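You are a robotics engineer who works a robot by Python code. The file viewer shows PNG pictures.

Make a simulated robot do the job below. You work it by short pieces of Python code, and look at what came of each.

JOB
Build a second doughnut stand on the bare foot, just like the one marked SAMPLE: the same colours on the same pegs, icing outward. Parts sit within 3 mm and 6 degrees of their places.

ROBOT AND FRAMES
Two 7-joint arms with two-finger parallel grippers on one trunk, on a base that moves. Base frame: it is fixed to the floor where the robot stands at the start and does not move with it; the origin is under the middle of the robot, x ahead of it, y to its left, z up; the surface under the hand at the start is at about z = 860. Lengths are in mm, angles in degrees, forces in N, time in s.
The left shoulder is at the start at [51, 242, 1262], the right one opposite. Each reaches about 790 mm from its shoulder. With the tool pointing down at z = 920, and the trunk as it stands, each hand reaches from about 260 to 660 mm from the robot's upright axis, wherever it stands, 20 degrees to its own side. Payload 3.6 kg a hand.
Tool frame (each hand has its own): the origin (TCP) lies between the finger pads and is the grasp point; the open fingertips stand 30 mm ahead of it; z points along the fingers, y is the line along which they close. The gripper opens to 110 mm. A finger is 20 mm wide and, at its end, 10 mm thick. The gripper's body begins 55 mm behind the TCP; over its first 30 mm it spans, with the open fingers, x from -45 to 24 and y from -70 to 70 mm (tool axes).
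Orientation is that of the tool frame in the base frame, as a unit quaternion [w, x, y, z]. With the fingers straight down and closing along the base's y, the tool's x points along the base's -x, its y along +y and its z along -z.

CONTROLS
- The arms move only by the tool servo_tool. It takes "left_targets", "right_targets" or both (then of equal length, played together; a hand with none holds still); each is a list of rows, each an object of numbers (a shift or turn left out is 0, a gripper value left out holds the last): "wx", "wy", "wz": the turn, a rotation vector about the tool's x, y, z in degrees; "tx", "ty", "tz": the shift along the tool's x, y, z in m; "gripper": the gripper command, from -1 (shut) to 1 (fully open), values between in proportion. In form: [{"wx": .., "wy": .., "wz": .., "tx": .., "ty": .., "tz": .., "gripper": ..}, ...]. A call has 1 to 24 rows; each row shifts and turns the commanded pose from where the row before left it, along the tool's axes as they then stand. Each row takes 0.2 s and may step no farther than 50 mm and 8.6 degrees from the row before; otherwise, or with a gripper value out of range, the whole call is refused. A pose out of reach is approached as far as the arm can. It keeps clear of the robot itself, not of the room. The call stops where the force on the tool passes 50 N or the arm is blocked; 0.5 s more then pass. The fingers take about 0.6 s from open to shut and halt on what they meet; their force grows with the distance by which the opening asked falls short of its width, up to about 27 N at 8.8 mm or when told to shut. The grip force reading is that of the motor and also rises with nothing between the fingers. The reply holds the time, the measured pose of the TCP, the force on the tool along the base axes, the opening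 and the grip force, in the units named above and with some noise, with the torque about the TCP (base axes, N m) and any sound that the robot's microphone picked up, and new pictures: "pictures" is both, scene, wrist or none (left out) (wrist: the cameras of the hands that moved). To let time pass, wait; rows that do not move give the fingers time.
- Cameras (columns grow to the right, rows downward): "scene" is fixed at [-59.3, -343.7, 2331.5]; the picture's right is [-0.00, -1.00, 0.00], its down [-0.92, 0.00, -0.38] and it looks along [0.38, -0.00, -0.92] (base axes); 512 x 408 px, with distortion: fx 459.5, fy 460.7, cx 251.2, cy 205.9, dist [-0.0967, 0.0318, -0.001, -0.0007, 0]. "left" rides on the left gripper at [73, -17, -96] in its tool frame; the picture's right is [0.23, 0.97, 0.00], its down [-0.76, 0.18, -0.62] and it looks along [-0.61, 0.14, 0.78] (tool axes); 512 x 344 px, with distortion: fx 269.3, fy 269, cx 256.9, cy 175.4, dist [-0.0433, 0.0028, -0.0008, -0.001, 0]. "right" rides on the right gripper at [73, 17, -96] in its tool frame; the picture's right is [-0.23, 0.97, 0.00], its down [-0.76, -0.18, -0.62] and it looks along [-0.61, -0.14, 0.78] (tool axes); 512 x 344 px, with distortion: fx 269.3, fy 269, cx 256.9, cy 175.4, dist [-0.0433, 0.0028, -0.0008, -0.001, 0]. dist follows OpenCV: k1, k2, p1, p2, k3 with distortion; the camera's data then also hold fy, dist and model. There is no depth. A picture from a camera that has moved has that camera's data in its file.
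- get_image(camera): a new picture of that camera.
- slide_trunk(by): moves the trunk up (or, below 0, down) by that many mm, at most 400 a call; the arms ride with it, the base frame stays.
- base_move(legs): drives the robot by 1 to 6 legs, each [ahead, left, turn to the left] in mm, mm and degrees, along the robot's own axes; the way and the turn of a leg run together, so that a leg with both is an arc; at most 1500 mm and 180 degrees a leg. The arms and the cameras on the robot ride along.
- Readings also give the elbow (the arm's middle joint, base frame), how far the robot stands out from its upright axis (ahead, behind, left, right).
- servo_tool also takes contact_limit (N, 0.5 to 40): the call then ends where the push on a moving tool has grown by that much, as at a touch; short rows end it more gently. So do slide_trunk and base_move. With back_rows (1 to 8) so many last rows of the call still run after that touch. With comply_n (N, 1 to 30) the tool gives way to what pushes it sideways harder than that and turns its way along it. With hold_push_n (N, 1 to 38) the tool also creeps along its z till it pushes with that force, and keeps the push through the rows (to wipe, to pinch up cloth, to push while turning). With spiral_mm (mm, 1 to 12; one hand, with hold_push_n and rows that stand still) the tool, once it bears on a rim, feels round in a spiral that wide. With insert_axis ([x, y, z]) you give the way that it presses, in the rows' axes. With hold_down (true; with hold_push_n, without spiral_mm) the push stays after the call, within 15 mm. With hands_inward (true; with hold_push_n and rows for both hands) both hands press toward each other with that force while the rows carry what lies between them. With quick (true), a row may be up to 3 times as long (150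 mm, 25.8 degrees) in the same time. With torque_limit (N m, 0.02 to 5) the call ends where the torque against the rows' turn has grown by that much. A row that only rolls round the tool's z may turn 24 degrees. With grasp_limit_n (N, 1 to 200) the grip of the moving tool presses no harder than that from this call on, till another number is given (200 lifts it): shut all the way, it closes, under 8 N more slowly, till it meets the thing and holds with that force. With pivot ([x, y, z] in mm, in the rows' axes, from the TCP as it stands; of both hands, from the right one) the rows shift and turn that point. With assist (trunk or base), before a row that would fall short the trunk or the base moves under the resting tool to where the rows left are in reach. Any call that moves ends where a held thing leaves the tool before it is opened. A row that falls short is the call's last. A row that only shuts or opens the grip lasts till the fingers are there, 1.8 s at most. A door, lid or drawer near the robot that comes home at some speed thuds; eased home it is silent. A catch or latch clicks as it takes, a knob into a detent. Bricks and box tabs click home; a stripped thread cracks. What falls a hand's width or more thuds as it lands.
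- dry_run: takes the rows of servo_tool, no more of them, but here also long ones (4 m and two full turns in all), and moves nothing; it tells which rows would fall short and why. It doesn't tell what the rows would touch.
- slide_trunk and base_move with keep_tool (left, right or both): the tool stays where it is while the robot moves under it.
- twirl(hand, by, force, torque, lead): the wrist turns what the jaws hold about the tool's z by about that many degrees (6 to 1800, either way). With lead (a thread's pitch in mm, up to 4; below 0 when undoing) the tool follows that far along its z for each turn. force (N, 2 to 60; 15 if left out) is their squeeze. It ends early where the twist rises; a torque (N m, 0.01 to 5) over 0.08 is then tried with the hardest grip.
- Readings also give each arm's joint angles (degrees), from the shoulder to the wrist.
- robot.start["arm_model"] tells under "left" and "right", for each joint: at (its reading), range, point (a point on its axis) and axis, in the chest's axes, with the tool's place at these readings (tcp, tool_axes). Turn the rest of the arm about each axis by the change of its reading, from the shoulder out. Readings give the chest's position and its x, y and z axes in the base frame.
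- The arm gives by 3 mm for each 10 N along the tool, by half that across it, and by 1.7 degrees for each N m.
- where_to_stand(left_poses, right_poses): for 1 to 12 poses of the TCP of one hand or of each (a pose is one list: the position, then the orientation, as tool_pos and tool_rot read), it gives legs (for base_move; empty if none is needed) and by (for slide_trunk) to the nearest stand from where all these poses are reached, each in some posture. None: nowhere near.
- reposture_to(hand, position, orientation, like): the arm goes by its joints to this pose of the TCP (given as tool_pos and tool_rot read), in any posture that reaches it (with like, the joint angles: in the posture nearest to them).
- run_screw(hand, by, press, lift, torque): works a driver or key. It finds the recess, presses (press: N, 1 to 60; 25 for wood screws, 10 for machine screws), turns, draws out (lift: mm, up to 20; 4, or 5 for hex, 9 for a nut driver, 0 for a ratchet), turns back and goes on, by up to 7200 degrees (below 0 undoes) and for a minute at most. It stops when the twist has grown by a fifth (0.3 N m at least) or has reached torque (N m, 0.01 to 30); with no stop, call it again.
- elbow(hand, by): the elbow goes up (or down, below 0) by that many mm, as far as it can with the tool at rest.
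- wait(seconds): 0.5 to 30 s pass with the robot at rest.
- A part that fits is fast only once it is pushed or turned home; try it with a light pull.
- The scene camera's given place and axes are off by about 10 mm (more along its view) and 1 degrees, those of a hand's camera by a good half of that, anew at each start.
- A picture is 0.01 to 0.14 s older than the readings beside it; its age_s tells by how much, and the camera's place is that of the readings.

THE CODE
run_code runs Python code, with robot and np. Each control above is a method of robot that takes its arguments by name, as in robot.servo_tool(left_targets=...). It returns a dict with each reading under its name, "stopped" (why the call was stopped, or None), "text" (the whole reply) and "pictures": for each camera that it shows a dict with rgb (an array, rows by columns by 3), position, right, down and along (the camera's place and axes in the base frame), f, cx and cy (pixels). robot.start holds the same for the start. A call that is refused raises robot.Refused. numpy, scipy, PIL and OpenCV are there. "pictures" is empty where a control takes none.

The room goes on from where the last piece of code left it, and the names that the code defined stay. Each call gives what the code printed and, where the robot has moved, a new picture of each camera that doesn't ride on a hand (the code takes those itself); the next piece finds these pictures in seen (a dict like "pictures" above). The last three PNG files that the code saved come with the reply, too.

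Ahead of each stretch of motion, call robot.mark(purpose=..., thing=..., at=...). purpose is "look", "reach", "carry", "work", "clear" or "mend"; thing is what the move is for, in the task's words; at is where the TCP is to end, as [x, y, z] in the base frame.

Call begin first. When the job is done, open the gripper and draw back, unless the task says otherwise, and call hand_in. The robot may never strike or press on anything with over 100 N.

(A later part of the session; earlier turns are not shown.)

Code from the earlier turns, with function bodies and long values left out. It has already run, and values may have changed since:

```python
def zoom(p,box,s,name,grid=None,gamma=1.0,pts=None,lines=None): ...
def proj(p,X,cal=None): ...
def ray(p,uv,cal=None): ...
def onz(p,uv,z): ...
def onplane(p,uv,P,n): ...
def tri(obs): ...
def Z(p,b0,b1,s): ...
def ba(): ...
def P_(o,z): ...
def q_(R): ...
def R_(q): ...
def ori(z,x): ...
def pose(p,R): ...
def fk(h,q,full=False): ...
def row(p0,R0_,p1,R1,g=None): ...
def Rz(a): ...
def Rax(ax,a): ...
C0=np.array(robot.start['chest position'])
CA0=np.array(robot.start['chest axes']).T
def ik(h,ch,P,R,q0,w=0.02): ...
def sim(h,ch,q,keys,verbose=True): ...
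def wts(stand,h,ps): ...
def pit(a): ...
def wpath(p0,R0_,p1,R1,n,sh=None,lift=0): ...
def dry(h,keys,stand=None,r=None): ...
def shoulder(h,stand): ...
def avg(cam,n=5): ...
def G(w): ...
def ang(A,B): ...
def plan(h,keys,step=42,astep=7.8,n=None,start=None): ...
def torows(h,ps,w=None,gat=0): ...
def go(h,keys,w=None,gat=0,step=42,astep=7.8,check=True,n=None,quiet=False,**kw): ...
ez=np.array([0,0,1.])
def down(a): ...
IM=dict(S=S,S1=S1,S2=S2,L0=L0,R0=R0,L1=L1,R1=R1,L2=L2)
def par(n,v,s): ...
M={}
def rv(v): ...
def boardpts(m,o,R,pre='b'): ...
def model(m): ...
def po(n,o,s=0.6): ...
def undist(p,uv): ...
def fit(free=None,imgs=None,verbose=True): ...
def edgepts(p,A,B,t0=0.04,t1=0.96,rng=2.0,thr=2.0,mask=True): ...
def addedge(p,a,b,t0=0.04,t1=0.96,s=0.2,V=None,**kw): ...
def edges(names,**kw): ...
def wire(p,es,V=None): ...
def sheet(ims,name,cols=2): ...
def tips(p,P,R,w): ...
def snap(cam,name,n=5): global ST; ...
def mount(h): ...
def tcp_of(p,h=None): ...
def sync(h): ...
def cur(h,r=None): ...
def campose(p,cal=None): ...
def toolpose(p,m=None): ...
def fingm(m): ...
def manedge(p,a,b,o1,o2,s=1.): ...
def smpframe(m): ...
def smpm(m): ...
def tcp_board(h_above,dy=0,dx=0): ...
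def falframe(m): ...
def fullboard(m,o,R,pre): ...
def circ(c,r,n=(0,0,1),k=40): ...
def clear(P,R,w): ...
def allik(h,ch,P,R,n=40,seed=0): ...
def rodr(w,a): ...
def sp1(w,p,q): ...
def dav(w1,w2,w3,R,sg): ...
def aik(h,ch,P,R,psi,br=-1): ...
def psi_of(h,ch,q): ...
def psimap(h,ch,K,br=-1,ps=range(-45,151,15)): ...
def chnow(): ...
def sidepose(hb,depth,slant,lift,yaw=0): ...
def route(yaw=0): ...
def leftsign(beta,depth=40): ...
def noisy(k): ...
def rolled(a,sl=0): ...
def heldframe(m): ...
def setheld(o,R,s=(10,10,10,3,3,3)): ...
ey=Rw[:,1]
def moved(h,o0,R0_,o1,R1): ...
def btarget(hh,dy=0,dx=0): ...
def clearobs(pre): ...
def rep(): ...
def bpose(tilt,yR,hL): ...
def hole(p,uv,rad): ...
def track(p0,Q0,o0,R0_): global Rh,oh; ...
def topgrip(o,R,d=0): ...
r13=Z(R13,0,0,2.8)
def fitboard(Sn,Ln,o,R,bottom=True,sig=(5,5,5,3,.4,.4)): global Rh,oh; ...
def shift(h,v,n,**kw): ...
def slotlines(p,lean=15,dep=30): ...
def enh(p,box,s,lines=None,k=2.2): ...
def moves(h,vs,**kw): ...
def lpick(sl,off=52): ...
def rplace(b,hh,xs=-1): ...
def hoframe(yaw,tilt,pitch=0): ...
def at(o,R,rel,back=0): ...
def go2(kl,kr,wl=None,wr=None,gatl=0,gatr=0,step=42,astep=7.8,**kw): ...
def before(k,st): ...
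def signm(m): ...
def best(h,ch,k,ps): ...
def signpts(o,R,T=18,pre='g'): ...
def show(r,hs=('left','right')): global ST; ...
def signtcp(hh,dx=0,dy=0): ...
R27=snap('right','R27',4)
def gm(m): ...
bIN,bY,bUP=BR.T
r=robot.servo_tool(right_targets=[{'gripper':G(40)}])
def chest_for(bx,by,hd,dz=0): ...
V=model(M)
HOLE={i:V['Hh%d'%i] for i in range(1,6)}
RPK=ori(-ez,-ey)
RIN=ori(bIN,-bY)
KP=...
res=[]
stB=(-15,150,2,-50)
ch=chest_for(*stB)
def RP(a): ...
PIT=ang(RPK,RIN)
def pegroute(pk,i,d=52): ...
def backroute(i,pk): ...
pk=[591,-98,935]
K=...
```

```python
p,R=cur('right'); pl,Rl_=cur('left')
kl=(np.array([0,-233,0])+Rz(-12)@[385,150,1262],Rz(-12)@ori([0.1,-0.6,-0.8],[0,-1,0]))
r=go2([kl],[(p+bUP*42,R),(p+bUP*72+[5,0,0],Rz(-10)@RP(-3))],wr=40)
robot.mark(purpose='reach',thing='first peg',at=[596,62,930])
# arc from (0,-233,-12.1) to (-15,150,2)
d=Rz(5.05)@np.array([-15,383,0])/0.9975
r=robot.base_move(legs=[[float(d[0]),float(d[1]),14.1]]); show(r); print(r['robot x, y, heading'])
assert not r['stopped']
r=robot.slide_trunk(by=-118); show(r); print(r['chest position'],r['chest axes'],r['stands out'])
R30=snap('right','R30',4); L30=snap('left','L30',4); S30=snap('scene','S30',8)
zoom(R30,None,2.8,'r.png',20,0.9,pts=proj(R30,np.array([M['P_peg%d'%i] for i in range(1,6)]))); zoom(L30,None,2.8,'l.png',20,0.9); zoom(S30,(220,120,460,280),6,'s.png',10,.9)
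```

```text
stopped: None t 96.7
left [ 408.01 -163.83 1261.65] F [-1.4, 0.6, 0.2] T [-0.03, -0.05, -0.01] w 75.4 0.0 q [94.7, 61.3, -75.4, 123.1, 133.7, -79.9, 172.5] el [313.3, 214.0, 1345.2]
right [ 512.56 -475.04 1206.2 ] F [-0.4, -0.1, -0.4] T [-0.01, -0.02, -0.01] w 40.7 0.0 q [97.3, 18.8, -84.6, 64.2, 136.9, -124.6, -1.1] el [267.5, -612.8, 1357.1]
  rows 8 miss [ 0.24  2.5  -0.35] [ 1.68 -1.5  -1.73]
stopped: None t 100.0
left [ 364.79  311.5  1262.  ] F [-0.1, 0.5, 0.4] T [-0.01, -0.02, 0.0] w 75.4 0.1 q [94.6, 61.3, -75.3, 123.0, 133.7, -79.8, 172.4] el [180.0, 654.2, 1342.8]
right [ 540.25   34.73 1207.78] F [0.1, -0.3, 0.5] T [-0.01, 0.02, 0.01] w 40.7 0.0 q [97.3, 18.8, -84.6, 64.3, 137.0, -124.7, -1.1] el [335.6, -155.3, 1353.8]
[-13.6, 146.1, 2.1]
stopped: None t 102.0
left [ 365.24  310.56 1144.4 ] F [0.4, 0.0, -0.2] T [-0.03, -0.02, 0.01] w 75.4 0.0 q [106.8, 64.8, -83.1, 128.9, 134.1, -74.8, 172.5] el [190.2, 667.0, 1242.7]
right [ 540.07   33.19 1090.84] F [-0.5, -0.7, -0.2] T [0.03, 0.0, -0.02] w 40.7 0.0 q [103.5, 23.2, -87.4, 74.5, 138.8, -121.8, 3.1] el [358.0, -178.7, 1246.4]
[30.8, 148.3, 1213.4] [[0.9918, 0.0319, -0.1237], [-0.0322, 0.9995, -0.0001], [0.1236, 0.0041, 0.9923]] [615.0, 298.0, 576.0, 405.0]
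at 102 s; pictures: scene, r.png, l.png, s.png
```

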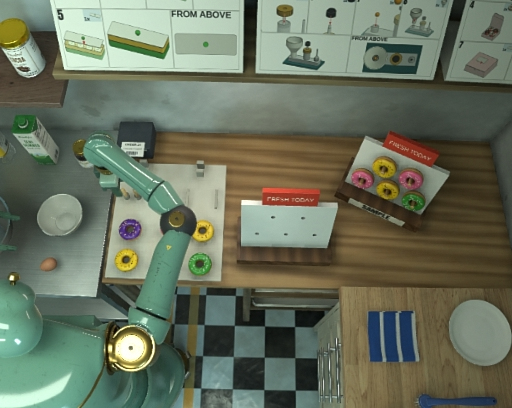

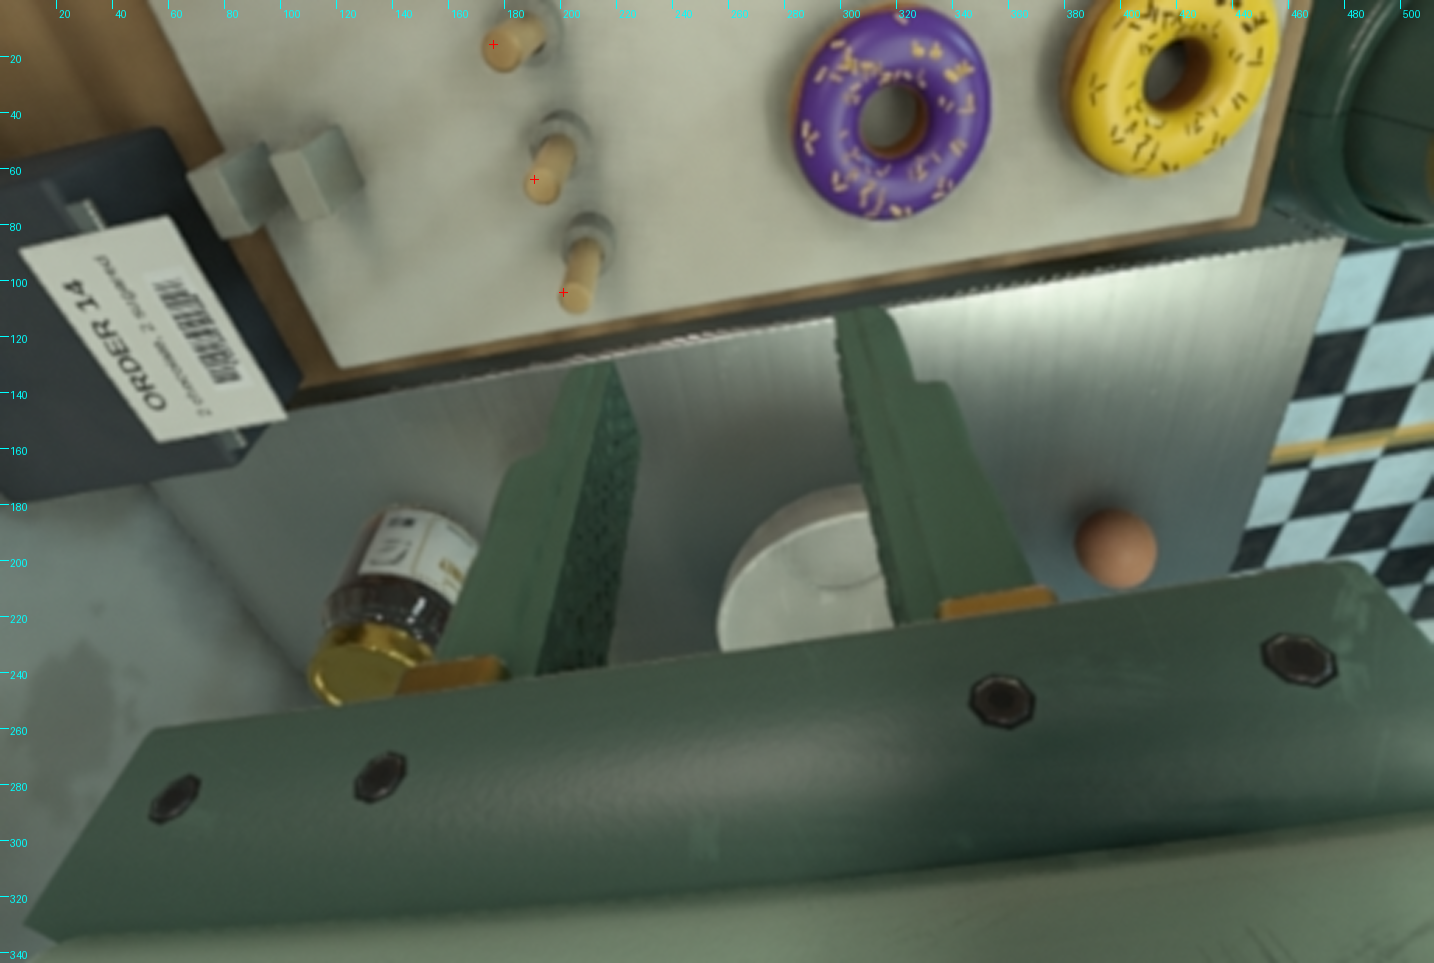

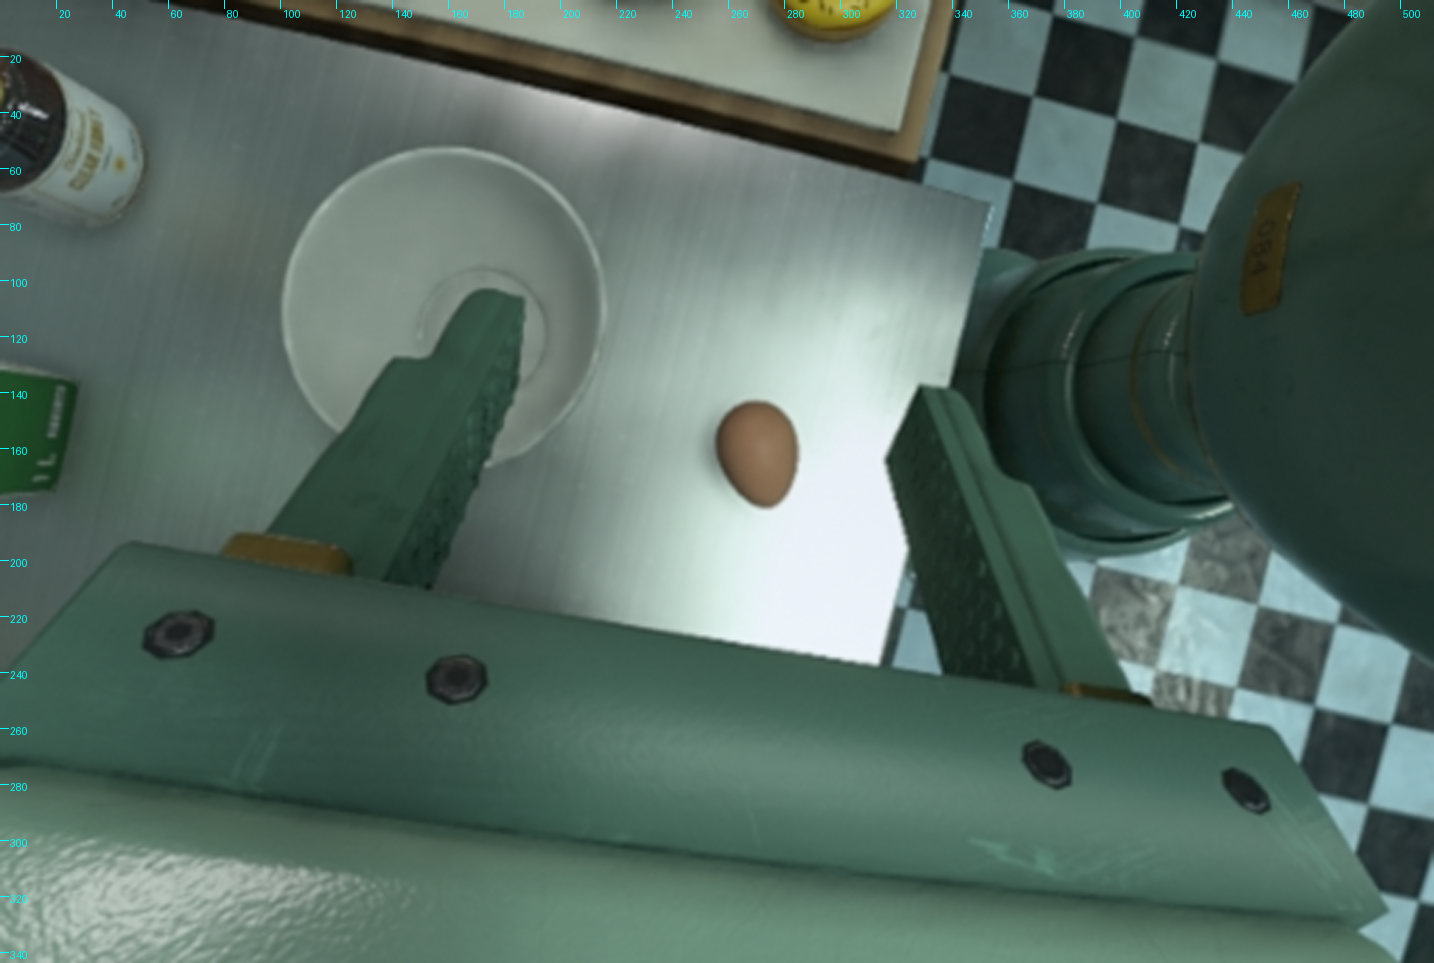

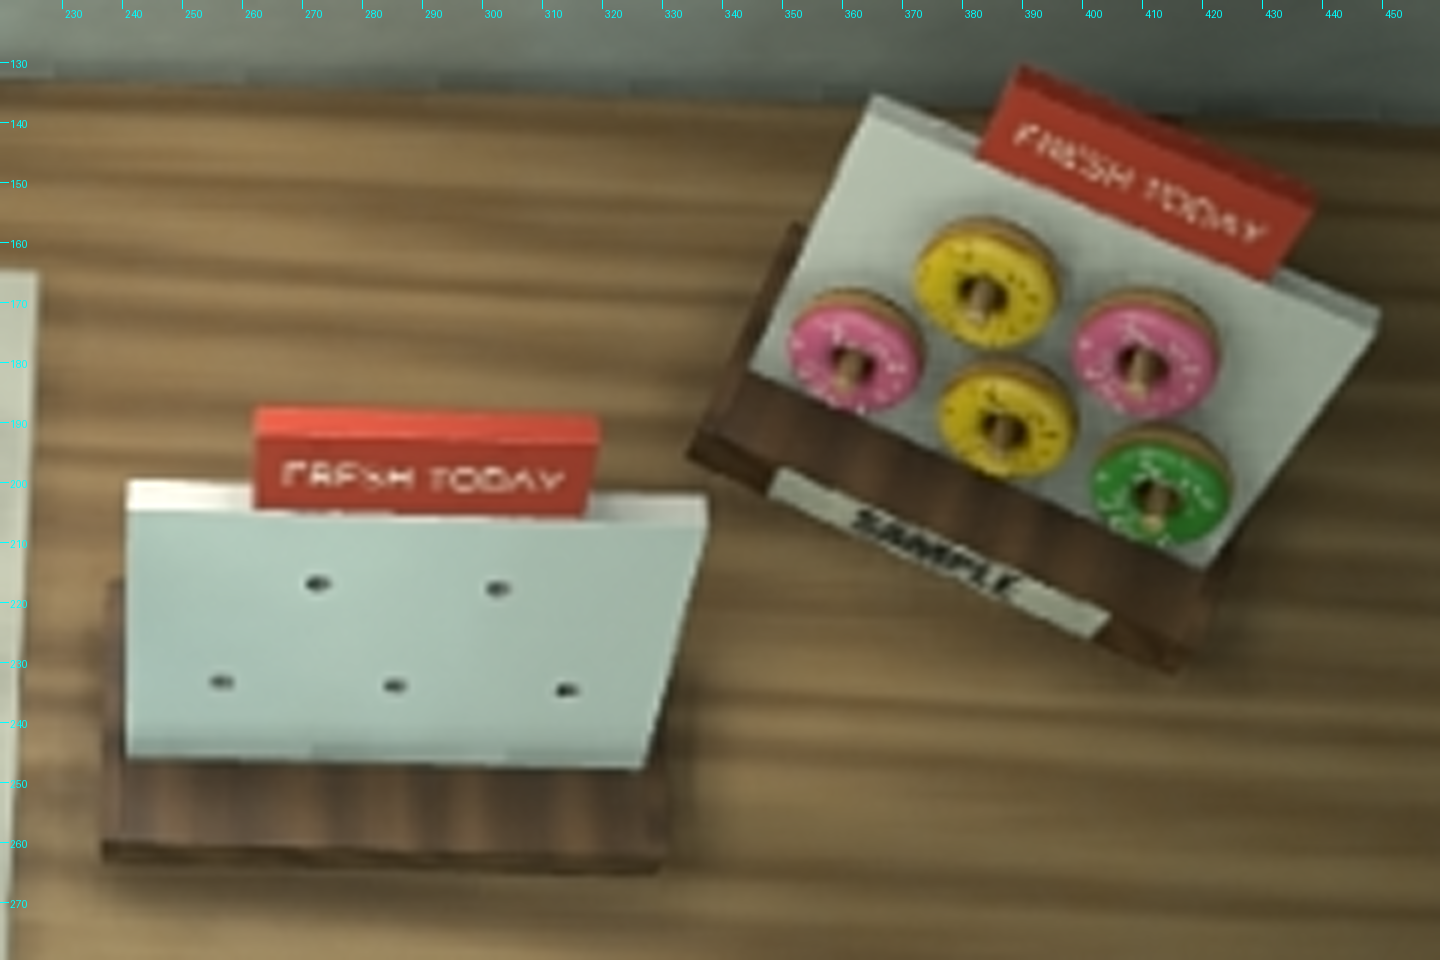

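```python
r30=Z(R30,0,0,2.8)
print('mat check',P_(r30(341,368),866.3),model(M)['mBL'],P_(r30(1241,213),866.3),model(M)['mFL'])
for t,b in (((575,298),(586,248)),((542,186),(559,148)),((502,53),(527,28))): print(P_(r30(*t),930.5),P_(r30(*b),884))
PG=P_(r30(575,298),930.5); PG[0]+=1.0
r=go('right',[(PG+[-4,-2,62],RPK),(PG,RPK)],w=36)
R31=snap('right','R31',4)
def toolcirc(p,c,rad):
    P,R=toolpose(p); return proj(p,circ(P+R@np.array(c,float),rad,R[:,2]))
zoom(R31,(190,60,330,220),6,'r.png',10,0.7,lines=[toolcirc(R31,[0,0,0],6),toolcirc(R31,[0,0,46],10)])
```

```text
mat check [725.97 100.98 866.3 ] [729.71  98.8  866.3 ] [308.46 108.36 866.3 ] [310.68 107.38 866.3 ]
[592.33  64.11 930.5 ] [592.48  62.91 884.  ]
[591.35  24.19 930.5 ] [591.4   23.62 884.  ]
[590.68 -15.41 930.5 ] [590.19 -16.67 884.  ]
stopped: None t 103.4
right [592.54  61.39 929.12] F [-0.7, -0.4, 0.3] T [0.02, -0.02, -0.01] w 35.5 0.0 q [85.3, 10.8, -85.0, 52.5, 111.5, -102.9, -13.4] el [363.3, -112.4, 1150.4]
  rows 5 miss [-0.79 -2.71 -1.38] 0.41 []
at 103 s; pictures: scene, r.png
```

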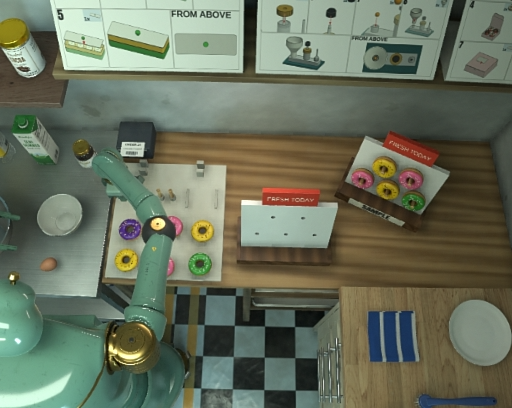

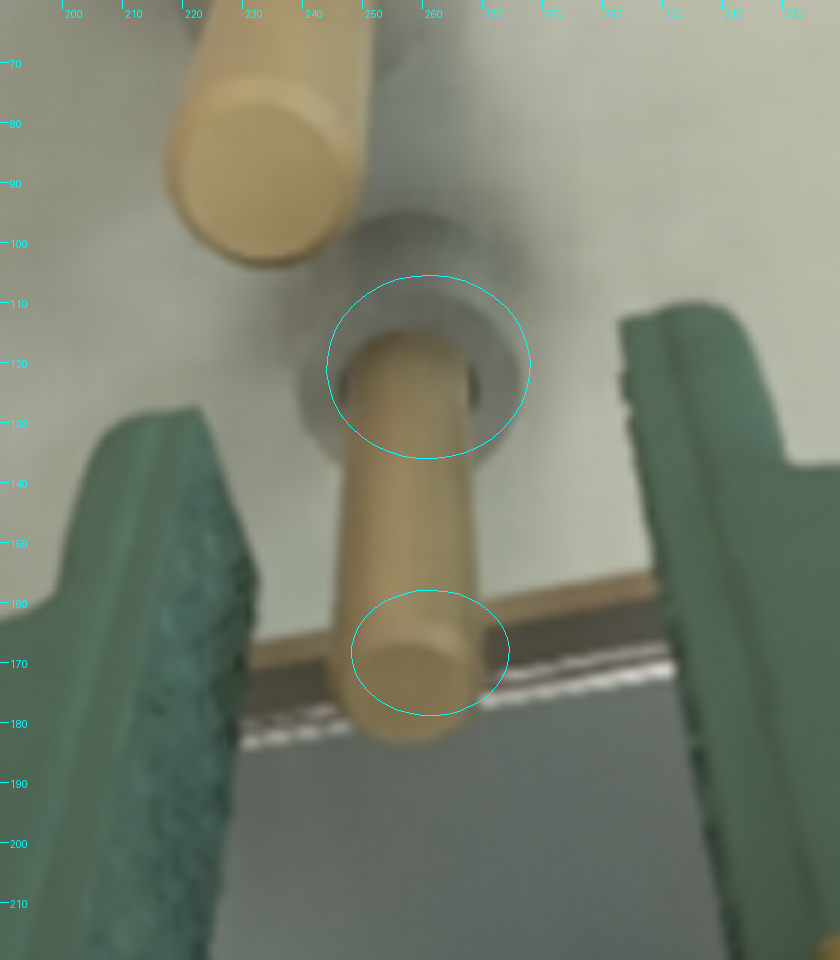

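```python
r31=Z(R31,190,60,6); P,R=toolpose(R31)
print(tri([r30(575,298),r31(408,692)]),tri([r30(542,186),r31(258,183)]))
t=R.T@(P_(r31(408,692),930.5)-P); b=R.T@(P_(r31(410,385),884)-P); print(t,b,P)
def pegfit(p,zs=None):
    """axis of a 12 mm peg between the fingers: side edges row by row"""
    a=p['rgbf']; m=(a[...,0]-a[...,2])/(a.sum(-1)/3+10); out=[]
    for v in zs:
        row_=m[v,232:290]; j=np.where(row_>0.5*(np.median(row_[24:32])+max(np.median(row_[:5]),np.median(row_[-5:]))))[0]
        out.append((v,j.min()+232,j.max()+232))
    return np.array(out)
r=robot.servo_tool(right_targets=[dict(tx=float(t[0]*.6+b[0]*.4)/1000,ty=float(t[1]+b[1])/2000,gripper=G(22)),{'gripper':-1}]); show(r,('right',))
R32=snap('right','R32',4)
robot.mark(purpose='carry',thing='first peg, into the lower right hole',at=(HOLE[5]-bIN*46).round().tolist())
r=robot.servo_tool(right_targets=[dict(tz=-0.010),dict(tz=-0.016),dict(tz=-0.028),dict(tz=-0.026)]); show(r,('right',))
R33=snap('right','R33',4)
sheet([zoom(q,(215,80,305,200),7,None,10,0.7,lines=[toolcirc(q,[0,0,0],6),toolcirc(q,[0,0,62],6)]) for q in (R32,R33)],'r.png')
```

```text
[593.88  65.32 927.98] [596.37  29.18 911.77]
[-1.72 -2.12 -1.87] [-0.43 -1.94 44.64] [592.18  61.99 928.65]
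stopped: None t 104.1
right [594.49  64.15 927.72] F [0.5, 0.0, 0.1] T [0.0, 0.04, 0.01] w 11.0 27.6 q [85.2, 10.1, -84.9, 51.1, 111.3, -102.8, -14.1] el [366.4, -108.5, 1152.2]
stopped: None t 105.3
right [ 596.92   64.96 1008.8 ] F [0.7, -0.3, 0.8] T [0.0, 0.0, 0.0] w 11.0 27.3 q [92.7, 11.0, -83.0, 53.7, 120.2, -113.1, -7.7] el [370.2, -117.2, 1194.9]
at 105 s; pictures: scene, r.png
```

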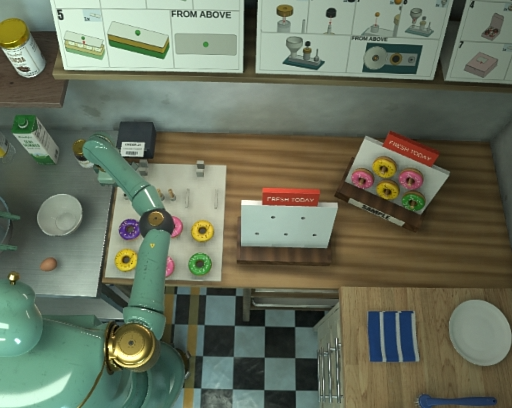

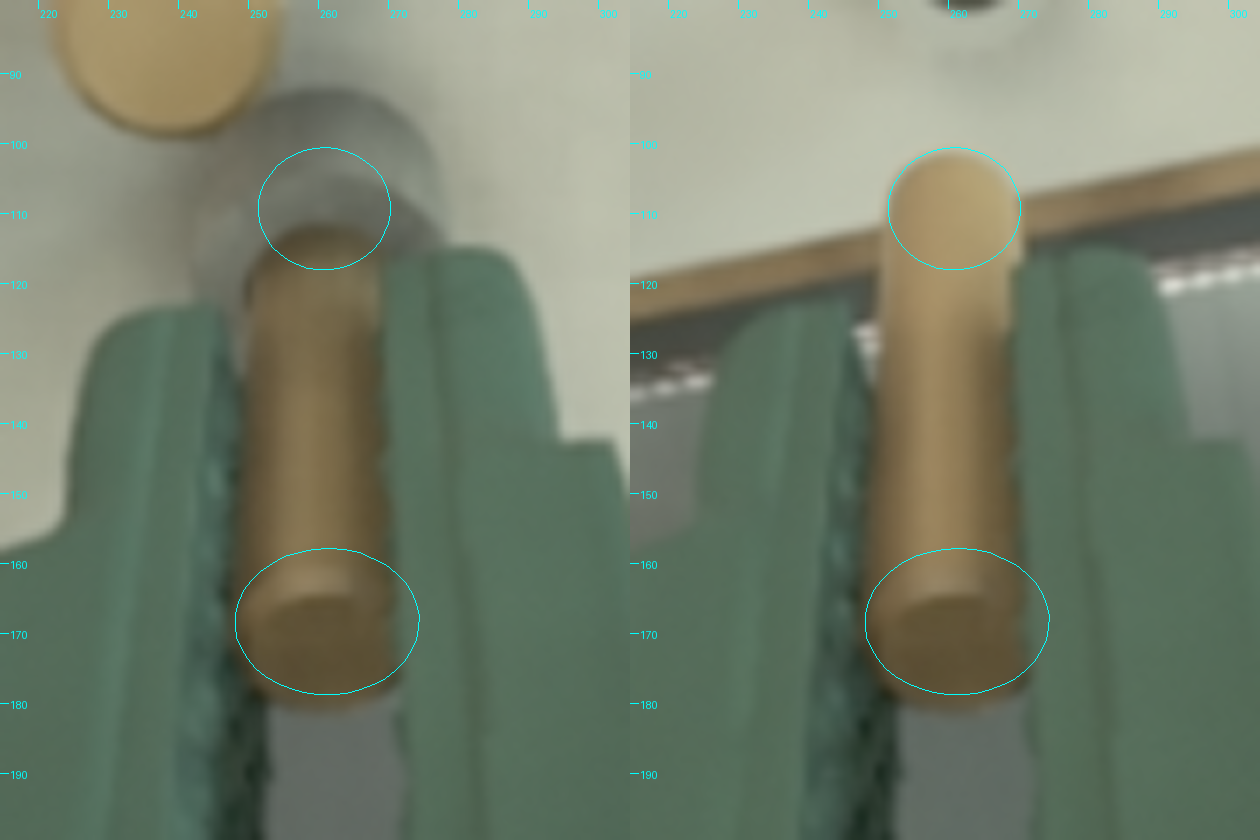

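```python
def toboard(i,d,dz=0):
    H=HOLE[i]+bUP*dz+HC; return [([455,-185,1035+(25 if i<3 else 0)],RP(14)),([345,min(-325,H[1]+95),max(1020,H[2]+32)],RP(50)),(H-bIN*(d+32)+bY*8,RP(PIT-1.5)),(H-bIN*d,RIN)]
HC=np.zeros(3)
r=go('right',toboard(5,71))
R34=snap('right','R34',4); S34=snap('scene','S34',4)
zoom(R34,None,2.8,'r.png',20,0.9,pts=proj(R34,np.array([HOLE[i] for i in HOLE])))
zoom(R34,(225,65,295,135),10,'l.png',10,0.8,lines=[proj(R34,circ(HOLE[5],6.3,bIN))])
```

```text
stopped: None t 109.6
right [ 354.37 -562.96  990.83] F [0.3, -1.5, -0.4] T [-0.05, 0.01, 0.01] w 11.0 27.3 q [147.9, 129.3, -126.6, 77.1, 137.9, -47.9, -148.8] el [-33.7, -350.4, 1061.2]
  rows 19 miss [-2.85  0.49  1.98] 0.24 []
at 110 s; pictures: scene, r.png, l.png
```

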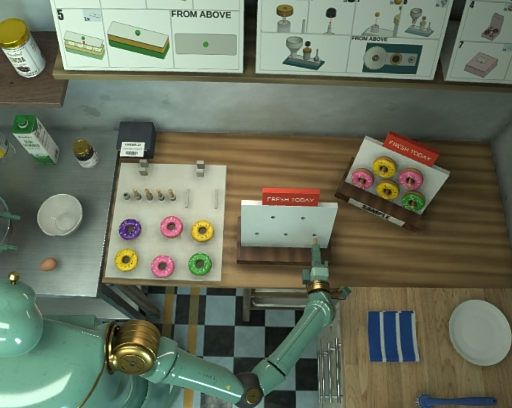

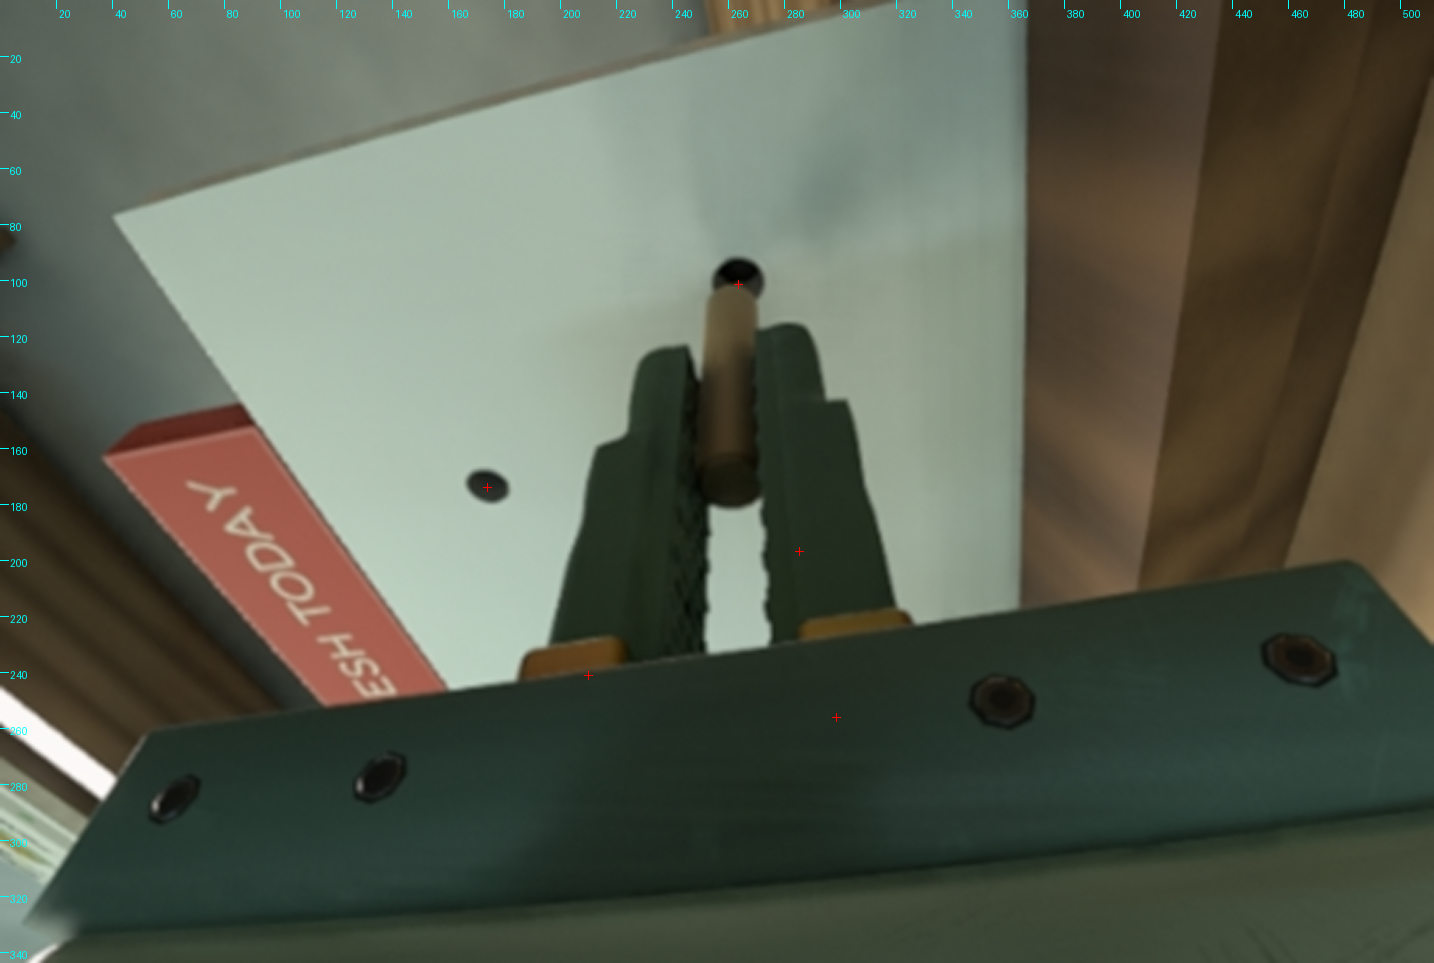

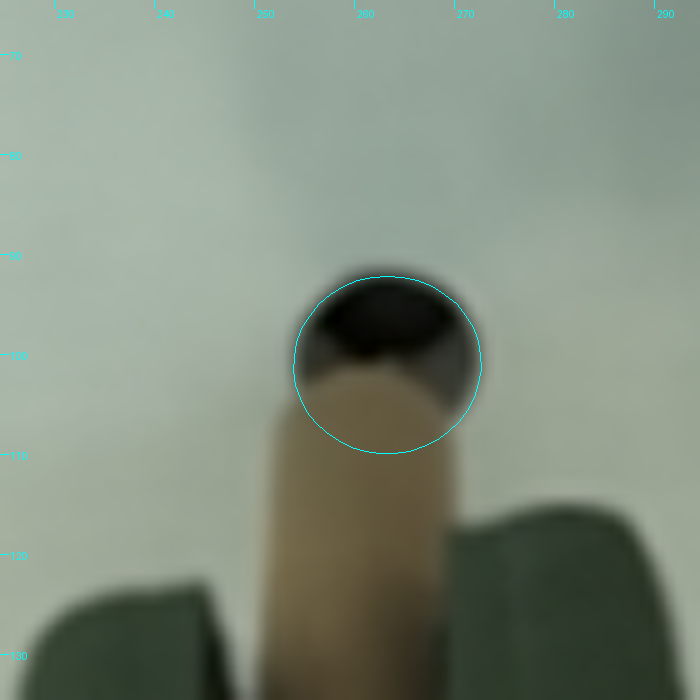

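```python
import inspect
P,R=cur('right')
print(P,R, RIN)
print(bIN,bY,bUP,HC)
d=P-np.array(HOLE[5]); print(d@bIN,d@bY,d@bUP)
```

```text
[ 354.37 -562.96  990.83] [[-0.03 -0.28  0.96]
 [-1.    0.01 -0.02]
 [ 0.   -0.96 -0.28]] [[-0.02 -0.28  0.96]
 [-1.    0.   -0.02]
 [ 0.   -0.96 -0.28]]
[ 0.96 -0.02 -0.28] [ 0.02  1.   -0.  ] [ 0.28 -0.    0.96] [0. 0. 0.]
-74.30242505969285 0.4251061737660962 1.1044912504103277
at 110 s; pictures: none, as the robot has not moved
```

```python
def bmoves(vs,i,h='right',grip=None,**kw):
    p,R=cur(h); rows=[]
    for v in vs:
        t=R.T@(v[0]*bIN+v[1]*bY+v[2]*bUP)/1000; rows.append(dict(tx=float(t[0]),ty=float(t[1]),tz=float(t[2])))
    r=robot.servo_tool(**{h+'_targets':rows},**kw); show(r,(h,)); B=np.array([bIN,bY,bUP])
    print('  moved',B@(cur(h)[0]-p),'F',B@r[h+'_wrist_force'],'at',B@(cur(h)[0]-HOLE[i])); return r
r=bmoves([(6,-0.6,-1.3),(6,0,0),(4,0,0),(4,0,0),(4,0,0),(3,0,0),(3,0,0),(2,0,0)],5,contact_limit=6)
p=snap('right','R35',5); zoom(p,(160,40,360,220),5,'a.png',20)
```

```text
stopped: stopped in row 5 (right hand): the force on the tool changed by as much as was asked; the commanded pose now lies on the row's line, as far along as the tool got t 111.1
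right [ 368.28 -562.88  984.15] F [-1.7, 0.7, 0.9] T [0.04, 0.03, 0.06] w 11.0 27.3 q [151.6, 128.2, -129.8, 74.7, 137.6, -47.4, -150.1] el [-16.4, -354.8, 1056.6]
  moved [15.22  0.39 -2.53] F [-1.9   0.66  0.39] at [-59.08   0.82  -1.42]
at 111 s; pictures: scene, a.png
```

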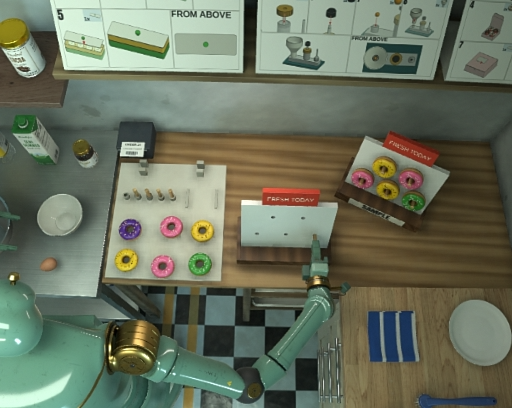

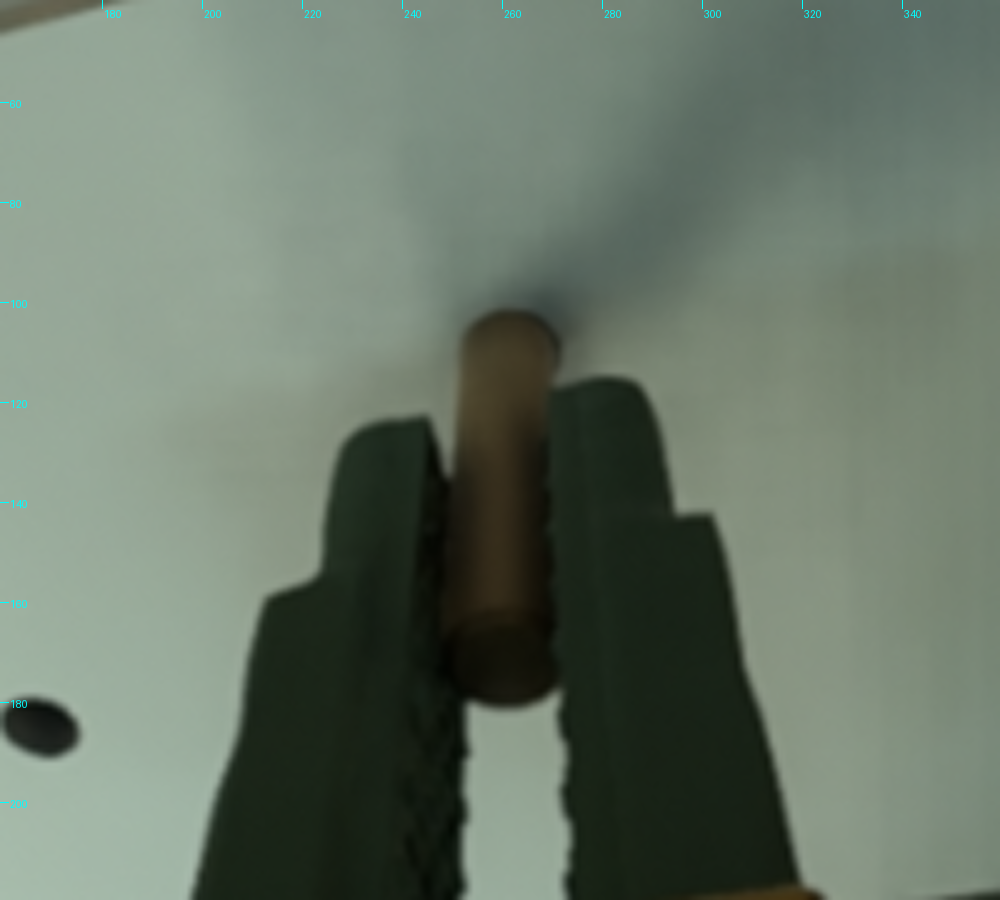

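```python
p=snap('right','R35',16)
a=zoom(p,(240,88,285,133),20,None,5,0.7)
b=zoom(p,(240,88,285,133),20,None,5,0.7,lines=[proj(p,circ(HOLE[5],6.3,bIN)),toolcirc(p,[0,0,59],6)])
sheet([a,b],'a.png',2)
uv=hole(p,(168,185),12); print(uv, proj(p,np.array([HOLE[4]])))
print(p['r']['text'])
```

```text
(array([167.51, 184.93]), np.float64(6.818935920182462)) [[283.1 209.1]]
taken
at 111 s; pictures: a.png
```

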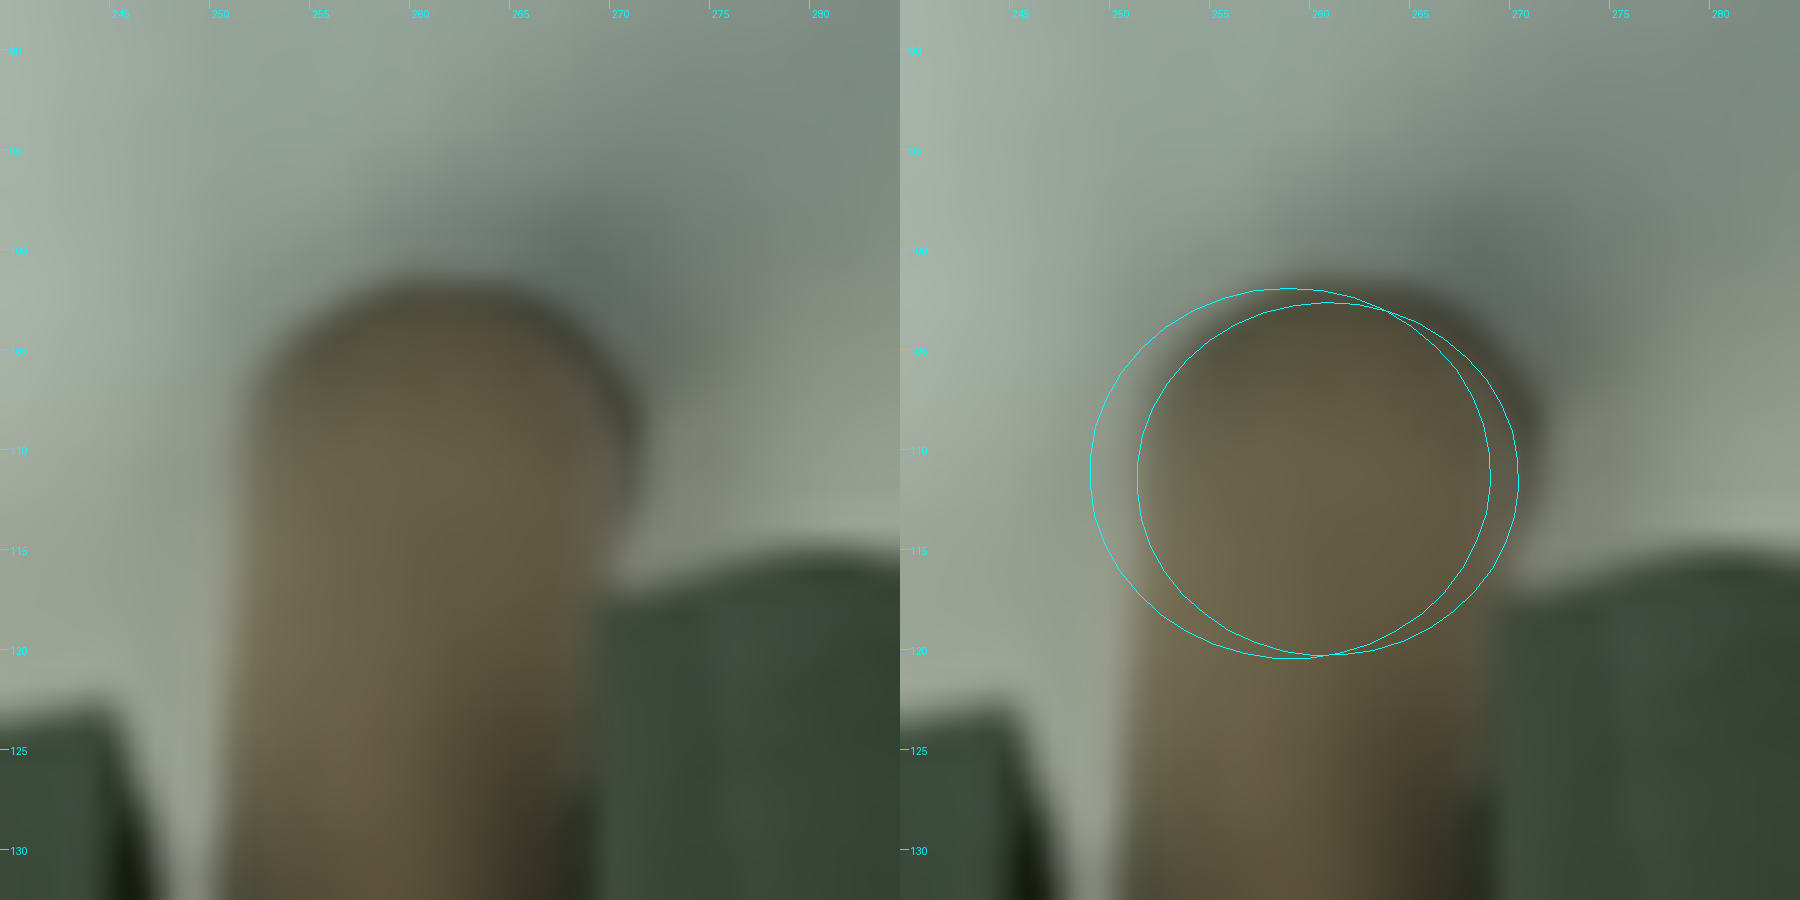

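```python
s0=snap('scene','S35',8)
robot.mark(purpose='work',thing='peg',at=list(map(float,HOLE[5]-46*bIN)))
def push(i,F,n,h='right',**kw):
    p,R=cur(h); B=np.array([bIN,bY,bUP])
    r=robot.servo_tool(**{h+'_targets':[dict(tz=0.0)]*n},hold_push_n=F,**kw); show(r,(h,))
    print('  moved',B@(cur(h)[0]-p),'F',B@r[h+'_wrist_force'],'at',B@(cur(h)[0]-HOLE[i])); return r
r=push(5,10,10,spiral_mm=1)
print(r['text'])
p=snap('right','R36',8); s1=snap('scene','S36',8)
a=zoom(p,(160,40,360,220),4,None,20)
b=zoom(s0,(225,180,350,290),6,None,20); c=zoom(s1,(225,180,350,290),6,None,20)
sheet([a,b,c],'a.png',3)
print(hole(p,(160,190),16))
```

```text
stopped: stopped in row 10 (right hand): it sank and bears again, or is held from two sides; the commanded pose is now the measured one t 115.3
right [ 386.22 -564.83  979.95] F [-3.8, 0.9, 0.6] T [0.01, 0.06, 0.03] w 11.0 26.8 q [155.7, 126.8, -133.6, 72.2, 137.0, -46.1, -150.8] el [-5.2, -359.3, 1056.1]
  !! ['the right tool went since the first touch: [5.2, -1.2, -0.5]']
  moved [18.43 -1.56  0.99] F [-3.83  0.82 -0.49] at [-40.65  -0.74  -0.43]
time_s: 115.3
left_tool_pos: [365.0, 310.4, 1144.3]
left_tool_rot: [-0.174, -0.668, 0.673, -0.267]
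left_wrist_force: [-0.3, -0.3, -0.9]
left_mean force: [-0.05, -0.01, 0.04]
left_ft_torque: [-0.01, 0.0, -0.01]
left_gripper_width: 75.4
left_finger_force: 0.1
left_joint angles: [106.8, 64.7, -83.1, 128.8, 134.1, -74.9, 172.6]
left_elbow: [192.1, 662.8, 1241.0]
right_tool_pos: [386.6, -564.7, 980.6]
right_tool_rot: [0.419, -0.557, 0.571, -0.433]
right_wrist_force: [-3.8, 0.9, 0.6]
right_mean force: [-4.11, 0.61, 0.93]
right_ft_torque: [0.01, 0.06, 0.03]
right_gripper_width: 11.0
right_finger_force: 26.8
right_joint angles: [155.7, 126.8, -133.6, 72.2, 137.0, -46.1, -150.8]
right_elbow: [-5.2, -359.3, 1056.1]
right joints allow a turn about the tool's z of: [340.0, -30.0]
the right tool went since the first touch: [5.2, -1.2, -0.5]
trunk travel left (down, up): [-327.0, 436.0]
robot x, y, heading: [-13.5, 145.9, 2.1]
stands out: [437.0, 298.0, 576.0, 817.0]
chest position: [31.2, 147.5, 1213.6]
chest axes: [[0.9917, 0.0324, -0.1241], [-0.0326, 0.9995, 0.0], [0.124, 0.0041, 0.9923]]
stops so far: 1, the hardest at 61 N
stopped in row 10 (right hand): it sank and bears again, or is held from two sides; the commanded pose is now the measured one
(array([162.87, 197.26]), np.float64(7.113588569416015))
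at 115 s; pictures: scene
```

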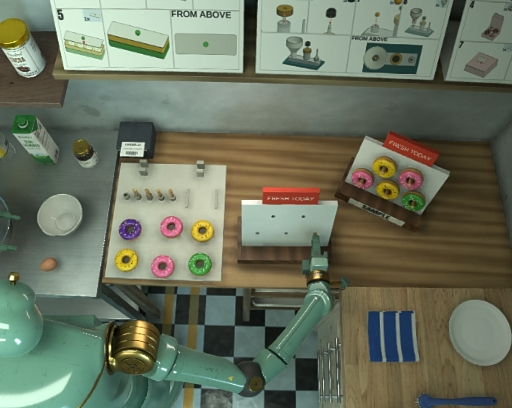

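```python
zoom(p,(140,40,360,220),5,'a.png',20)
b=zoom(s0,(225,180,350,290),7,None,20); c=zoom(s1,(225,180,350,290),7,None,20)
sheet([b,c],'b.png',2)
d=np.clip(128+3*(s1['rgbf']-s0['rgbf']),0,255); zoom(d,(225,180,350,290),7,'c.png')
for nm in ('R34','R35','R36'):
    q=IM[nm]; 
    for i in (1,2,3,4):
        uv=proj(q,np.array([HOLE[i]]))[0]; print(nm,i,uv)
```

```text
R34 1 [210.   240.98]
R34 2 [173.62 173.96]
R34 3 [298.51 255.83]
R34 4 [285.13 196.65]
R35 1 [205.28 253.05]
R35 2 [165.58 185.96]
R35 3 [297.47 267.93]
R35 4 [283.1 209.1]
R36 1 [202.94 270.45]
R36 2 [159.96 203.59]
R36 3 [299.79 285.43]
R36 4 [285.25 227.44]
at 115 s; pictures: a.png, b.png, c.png
```

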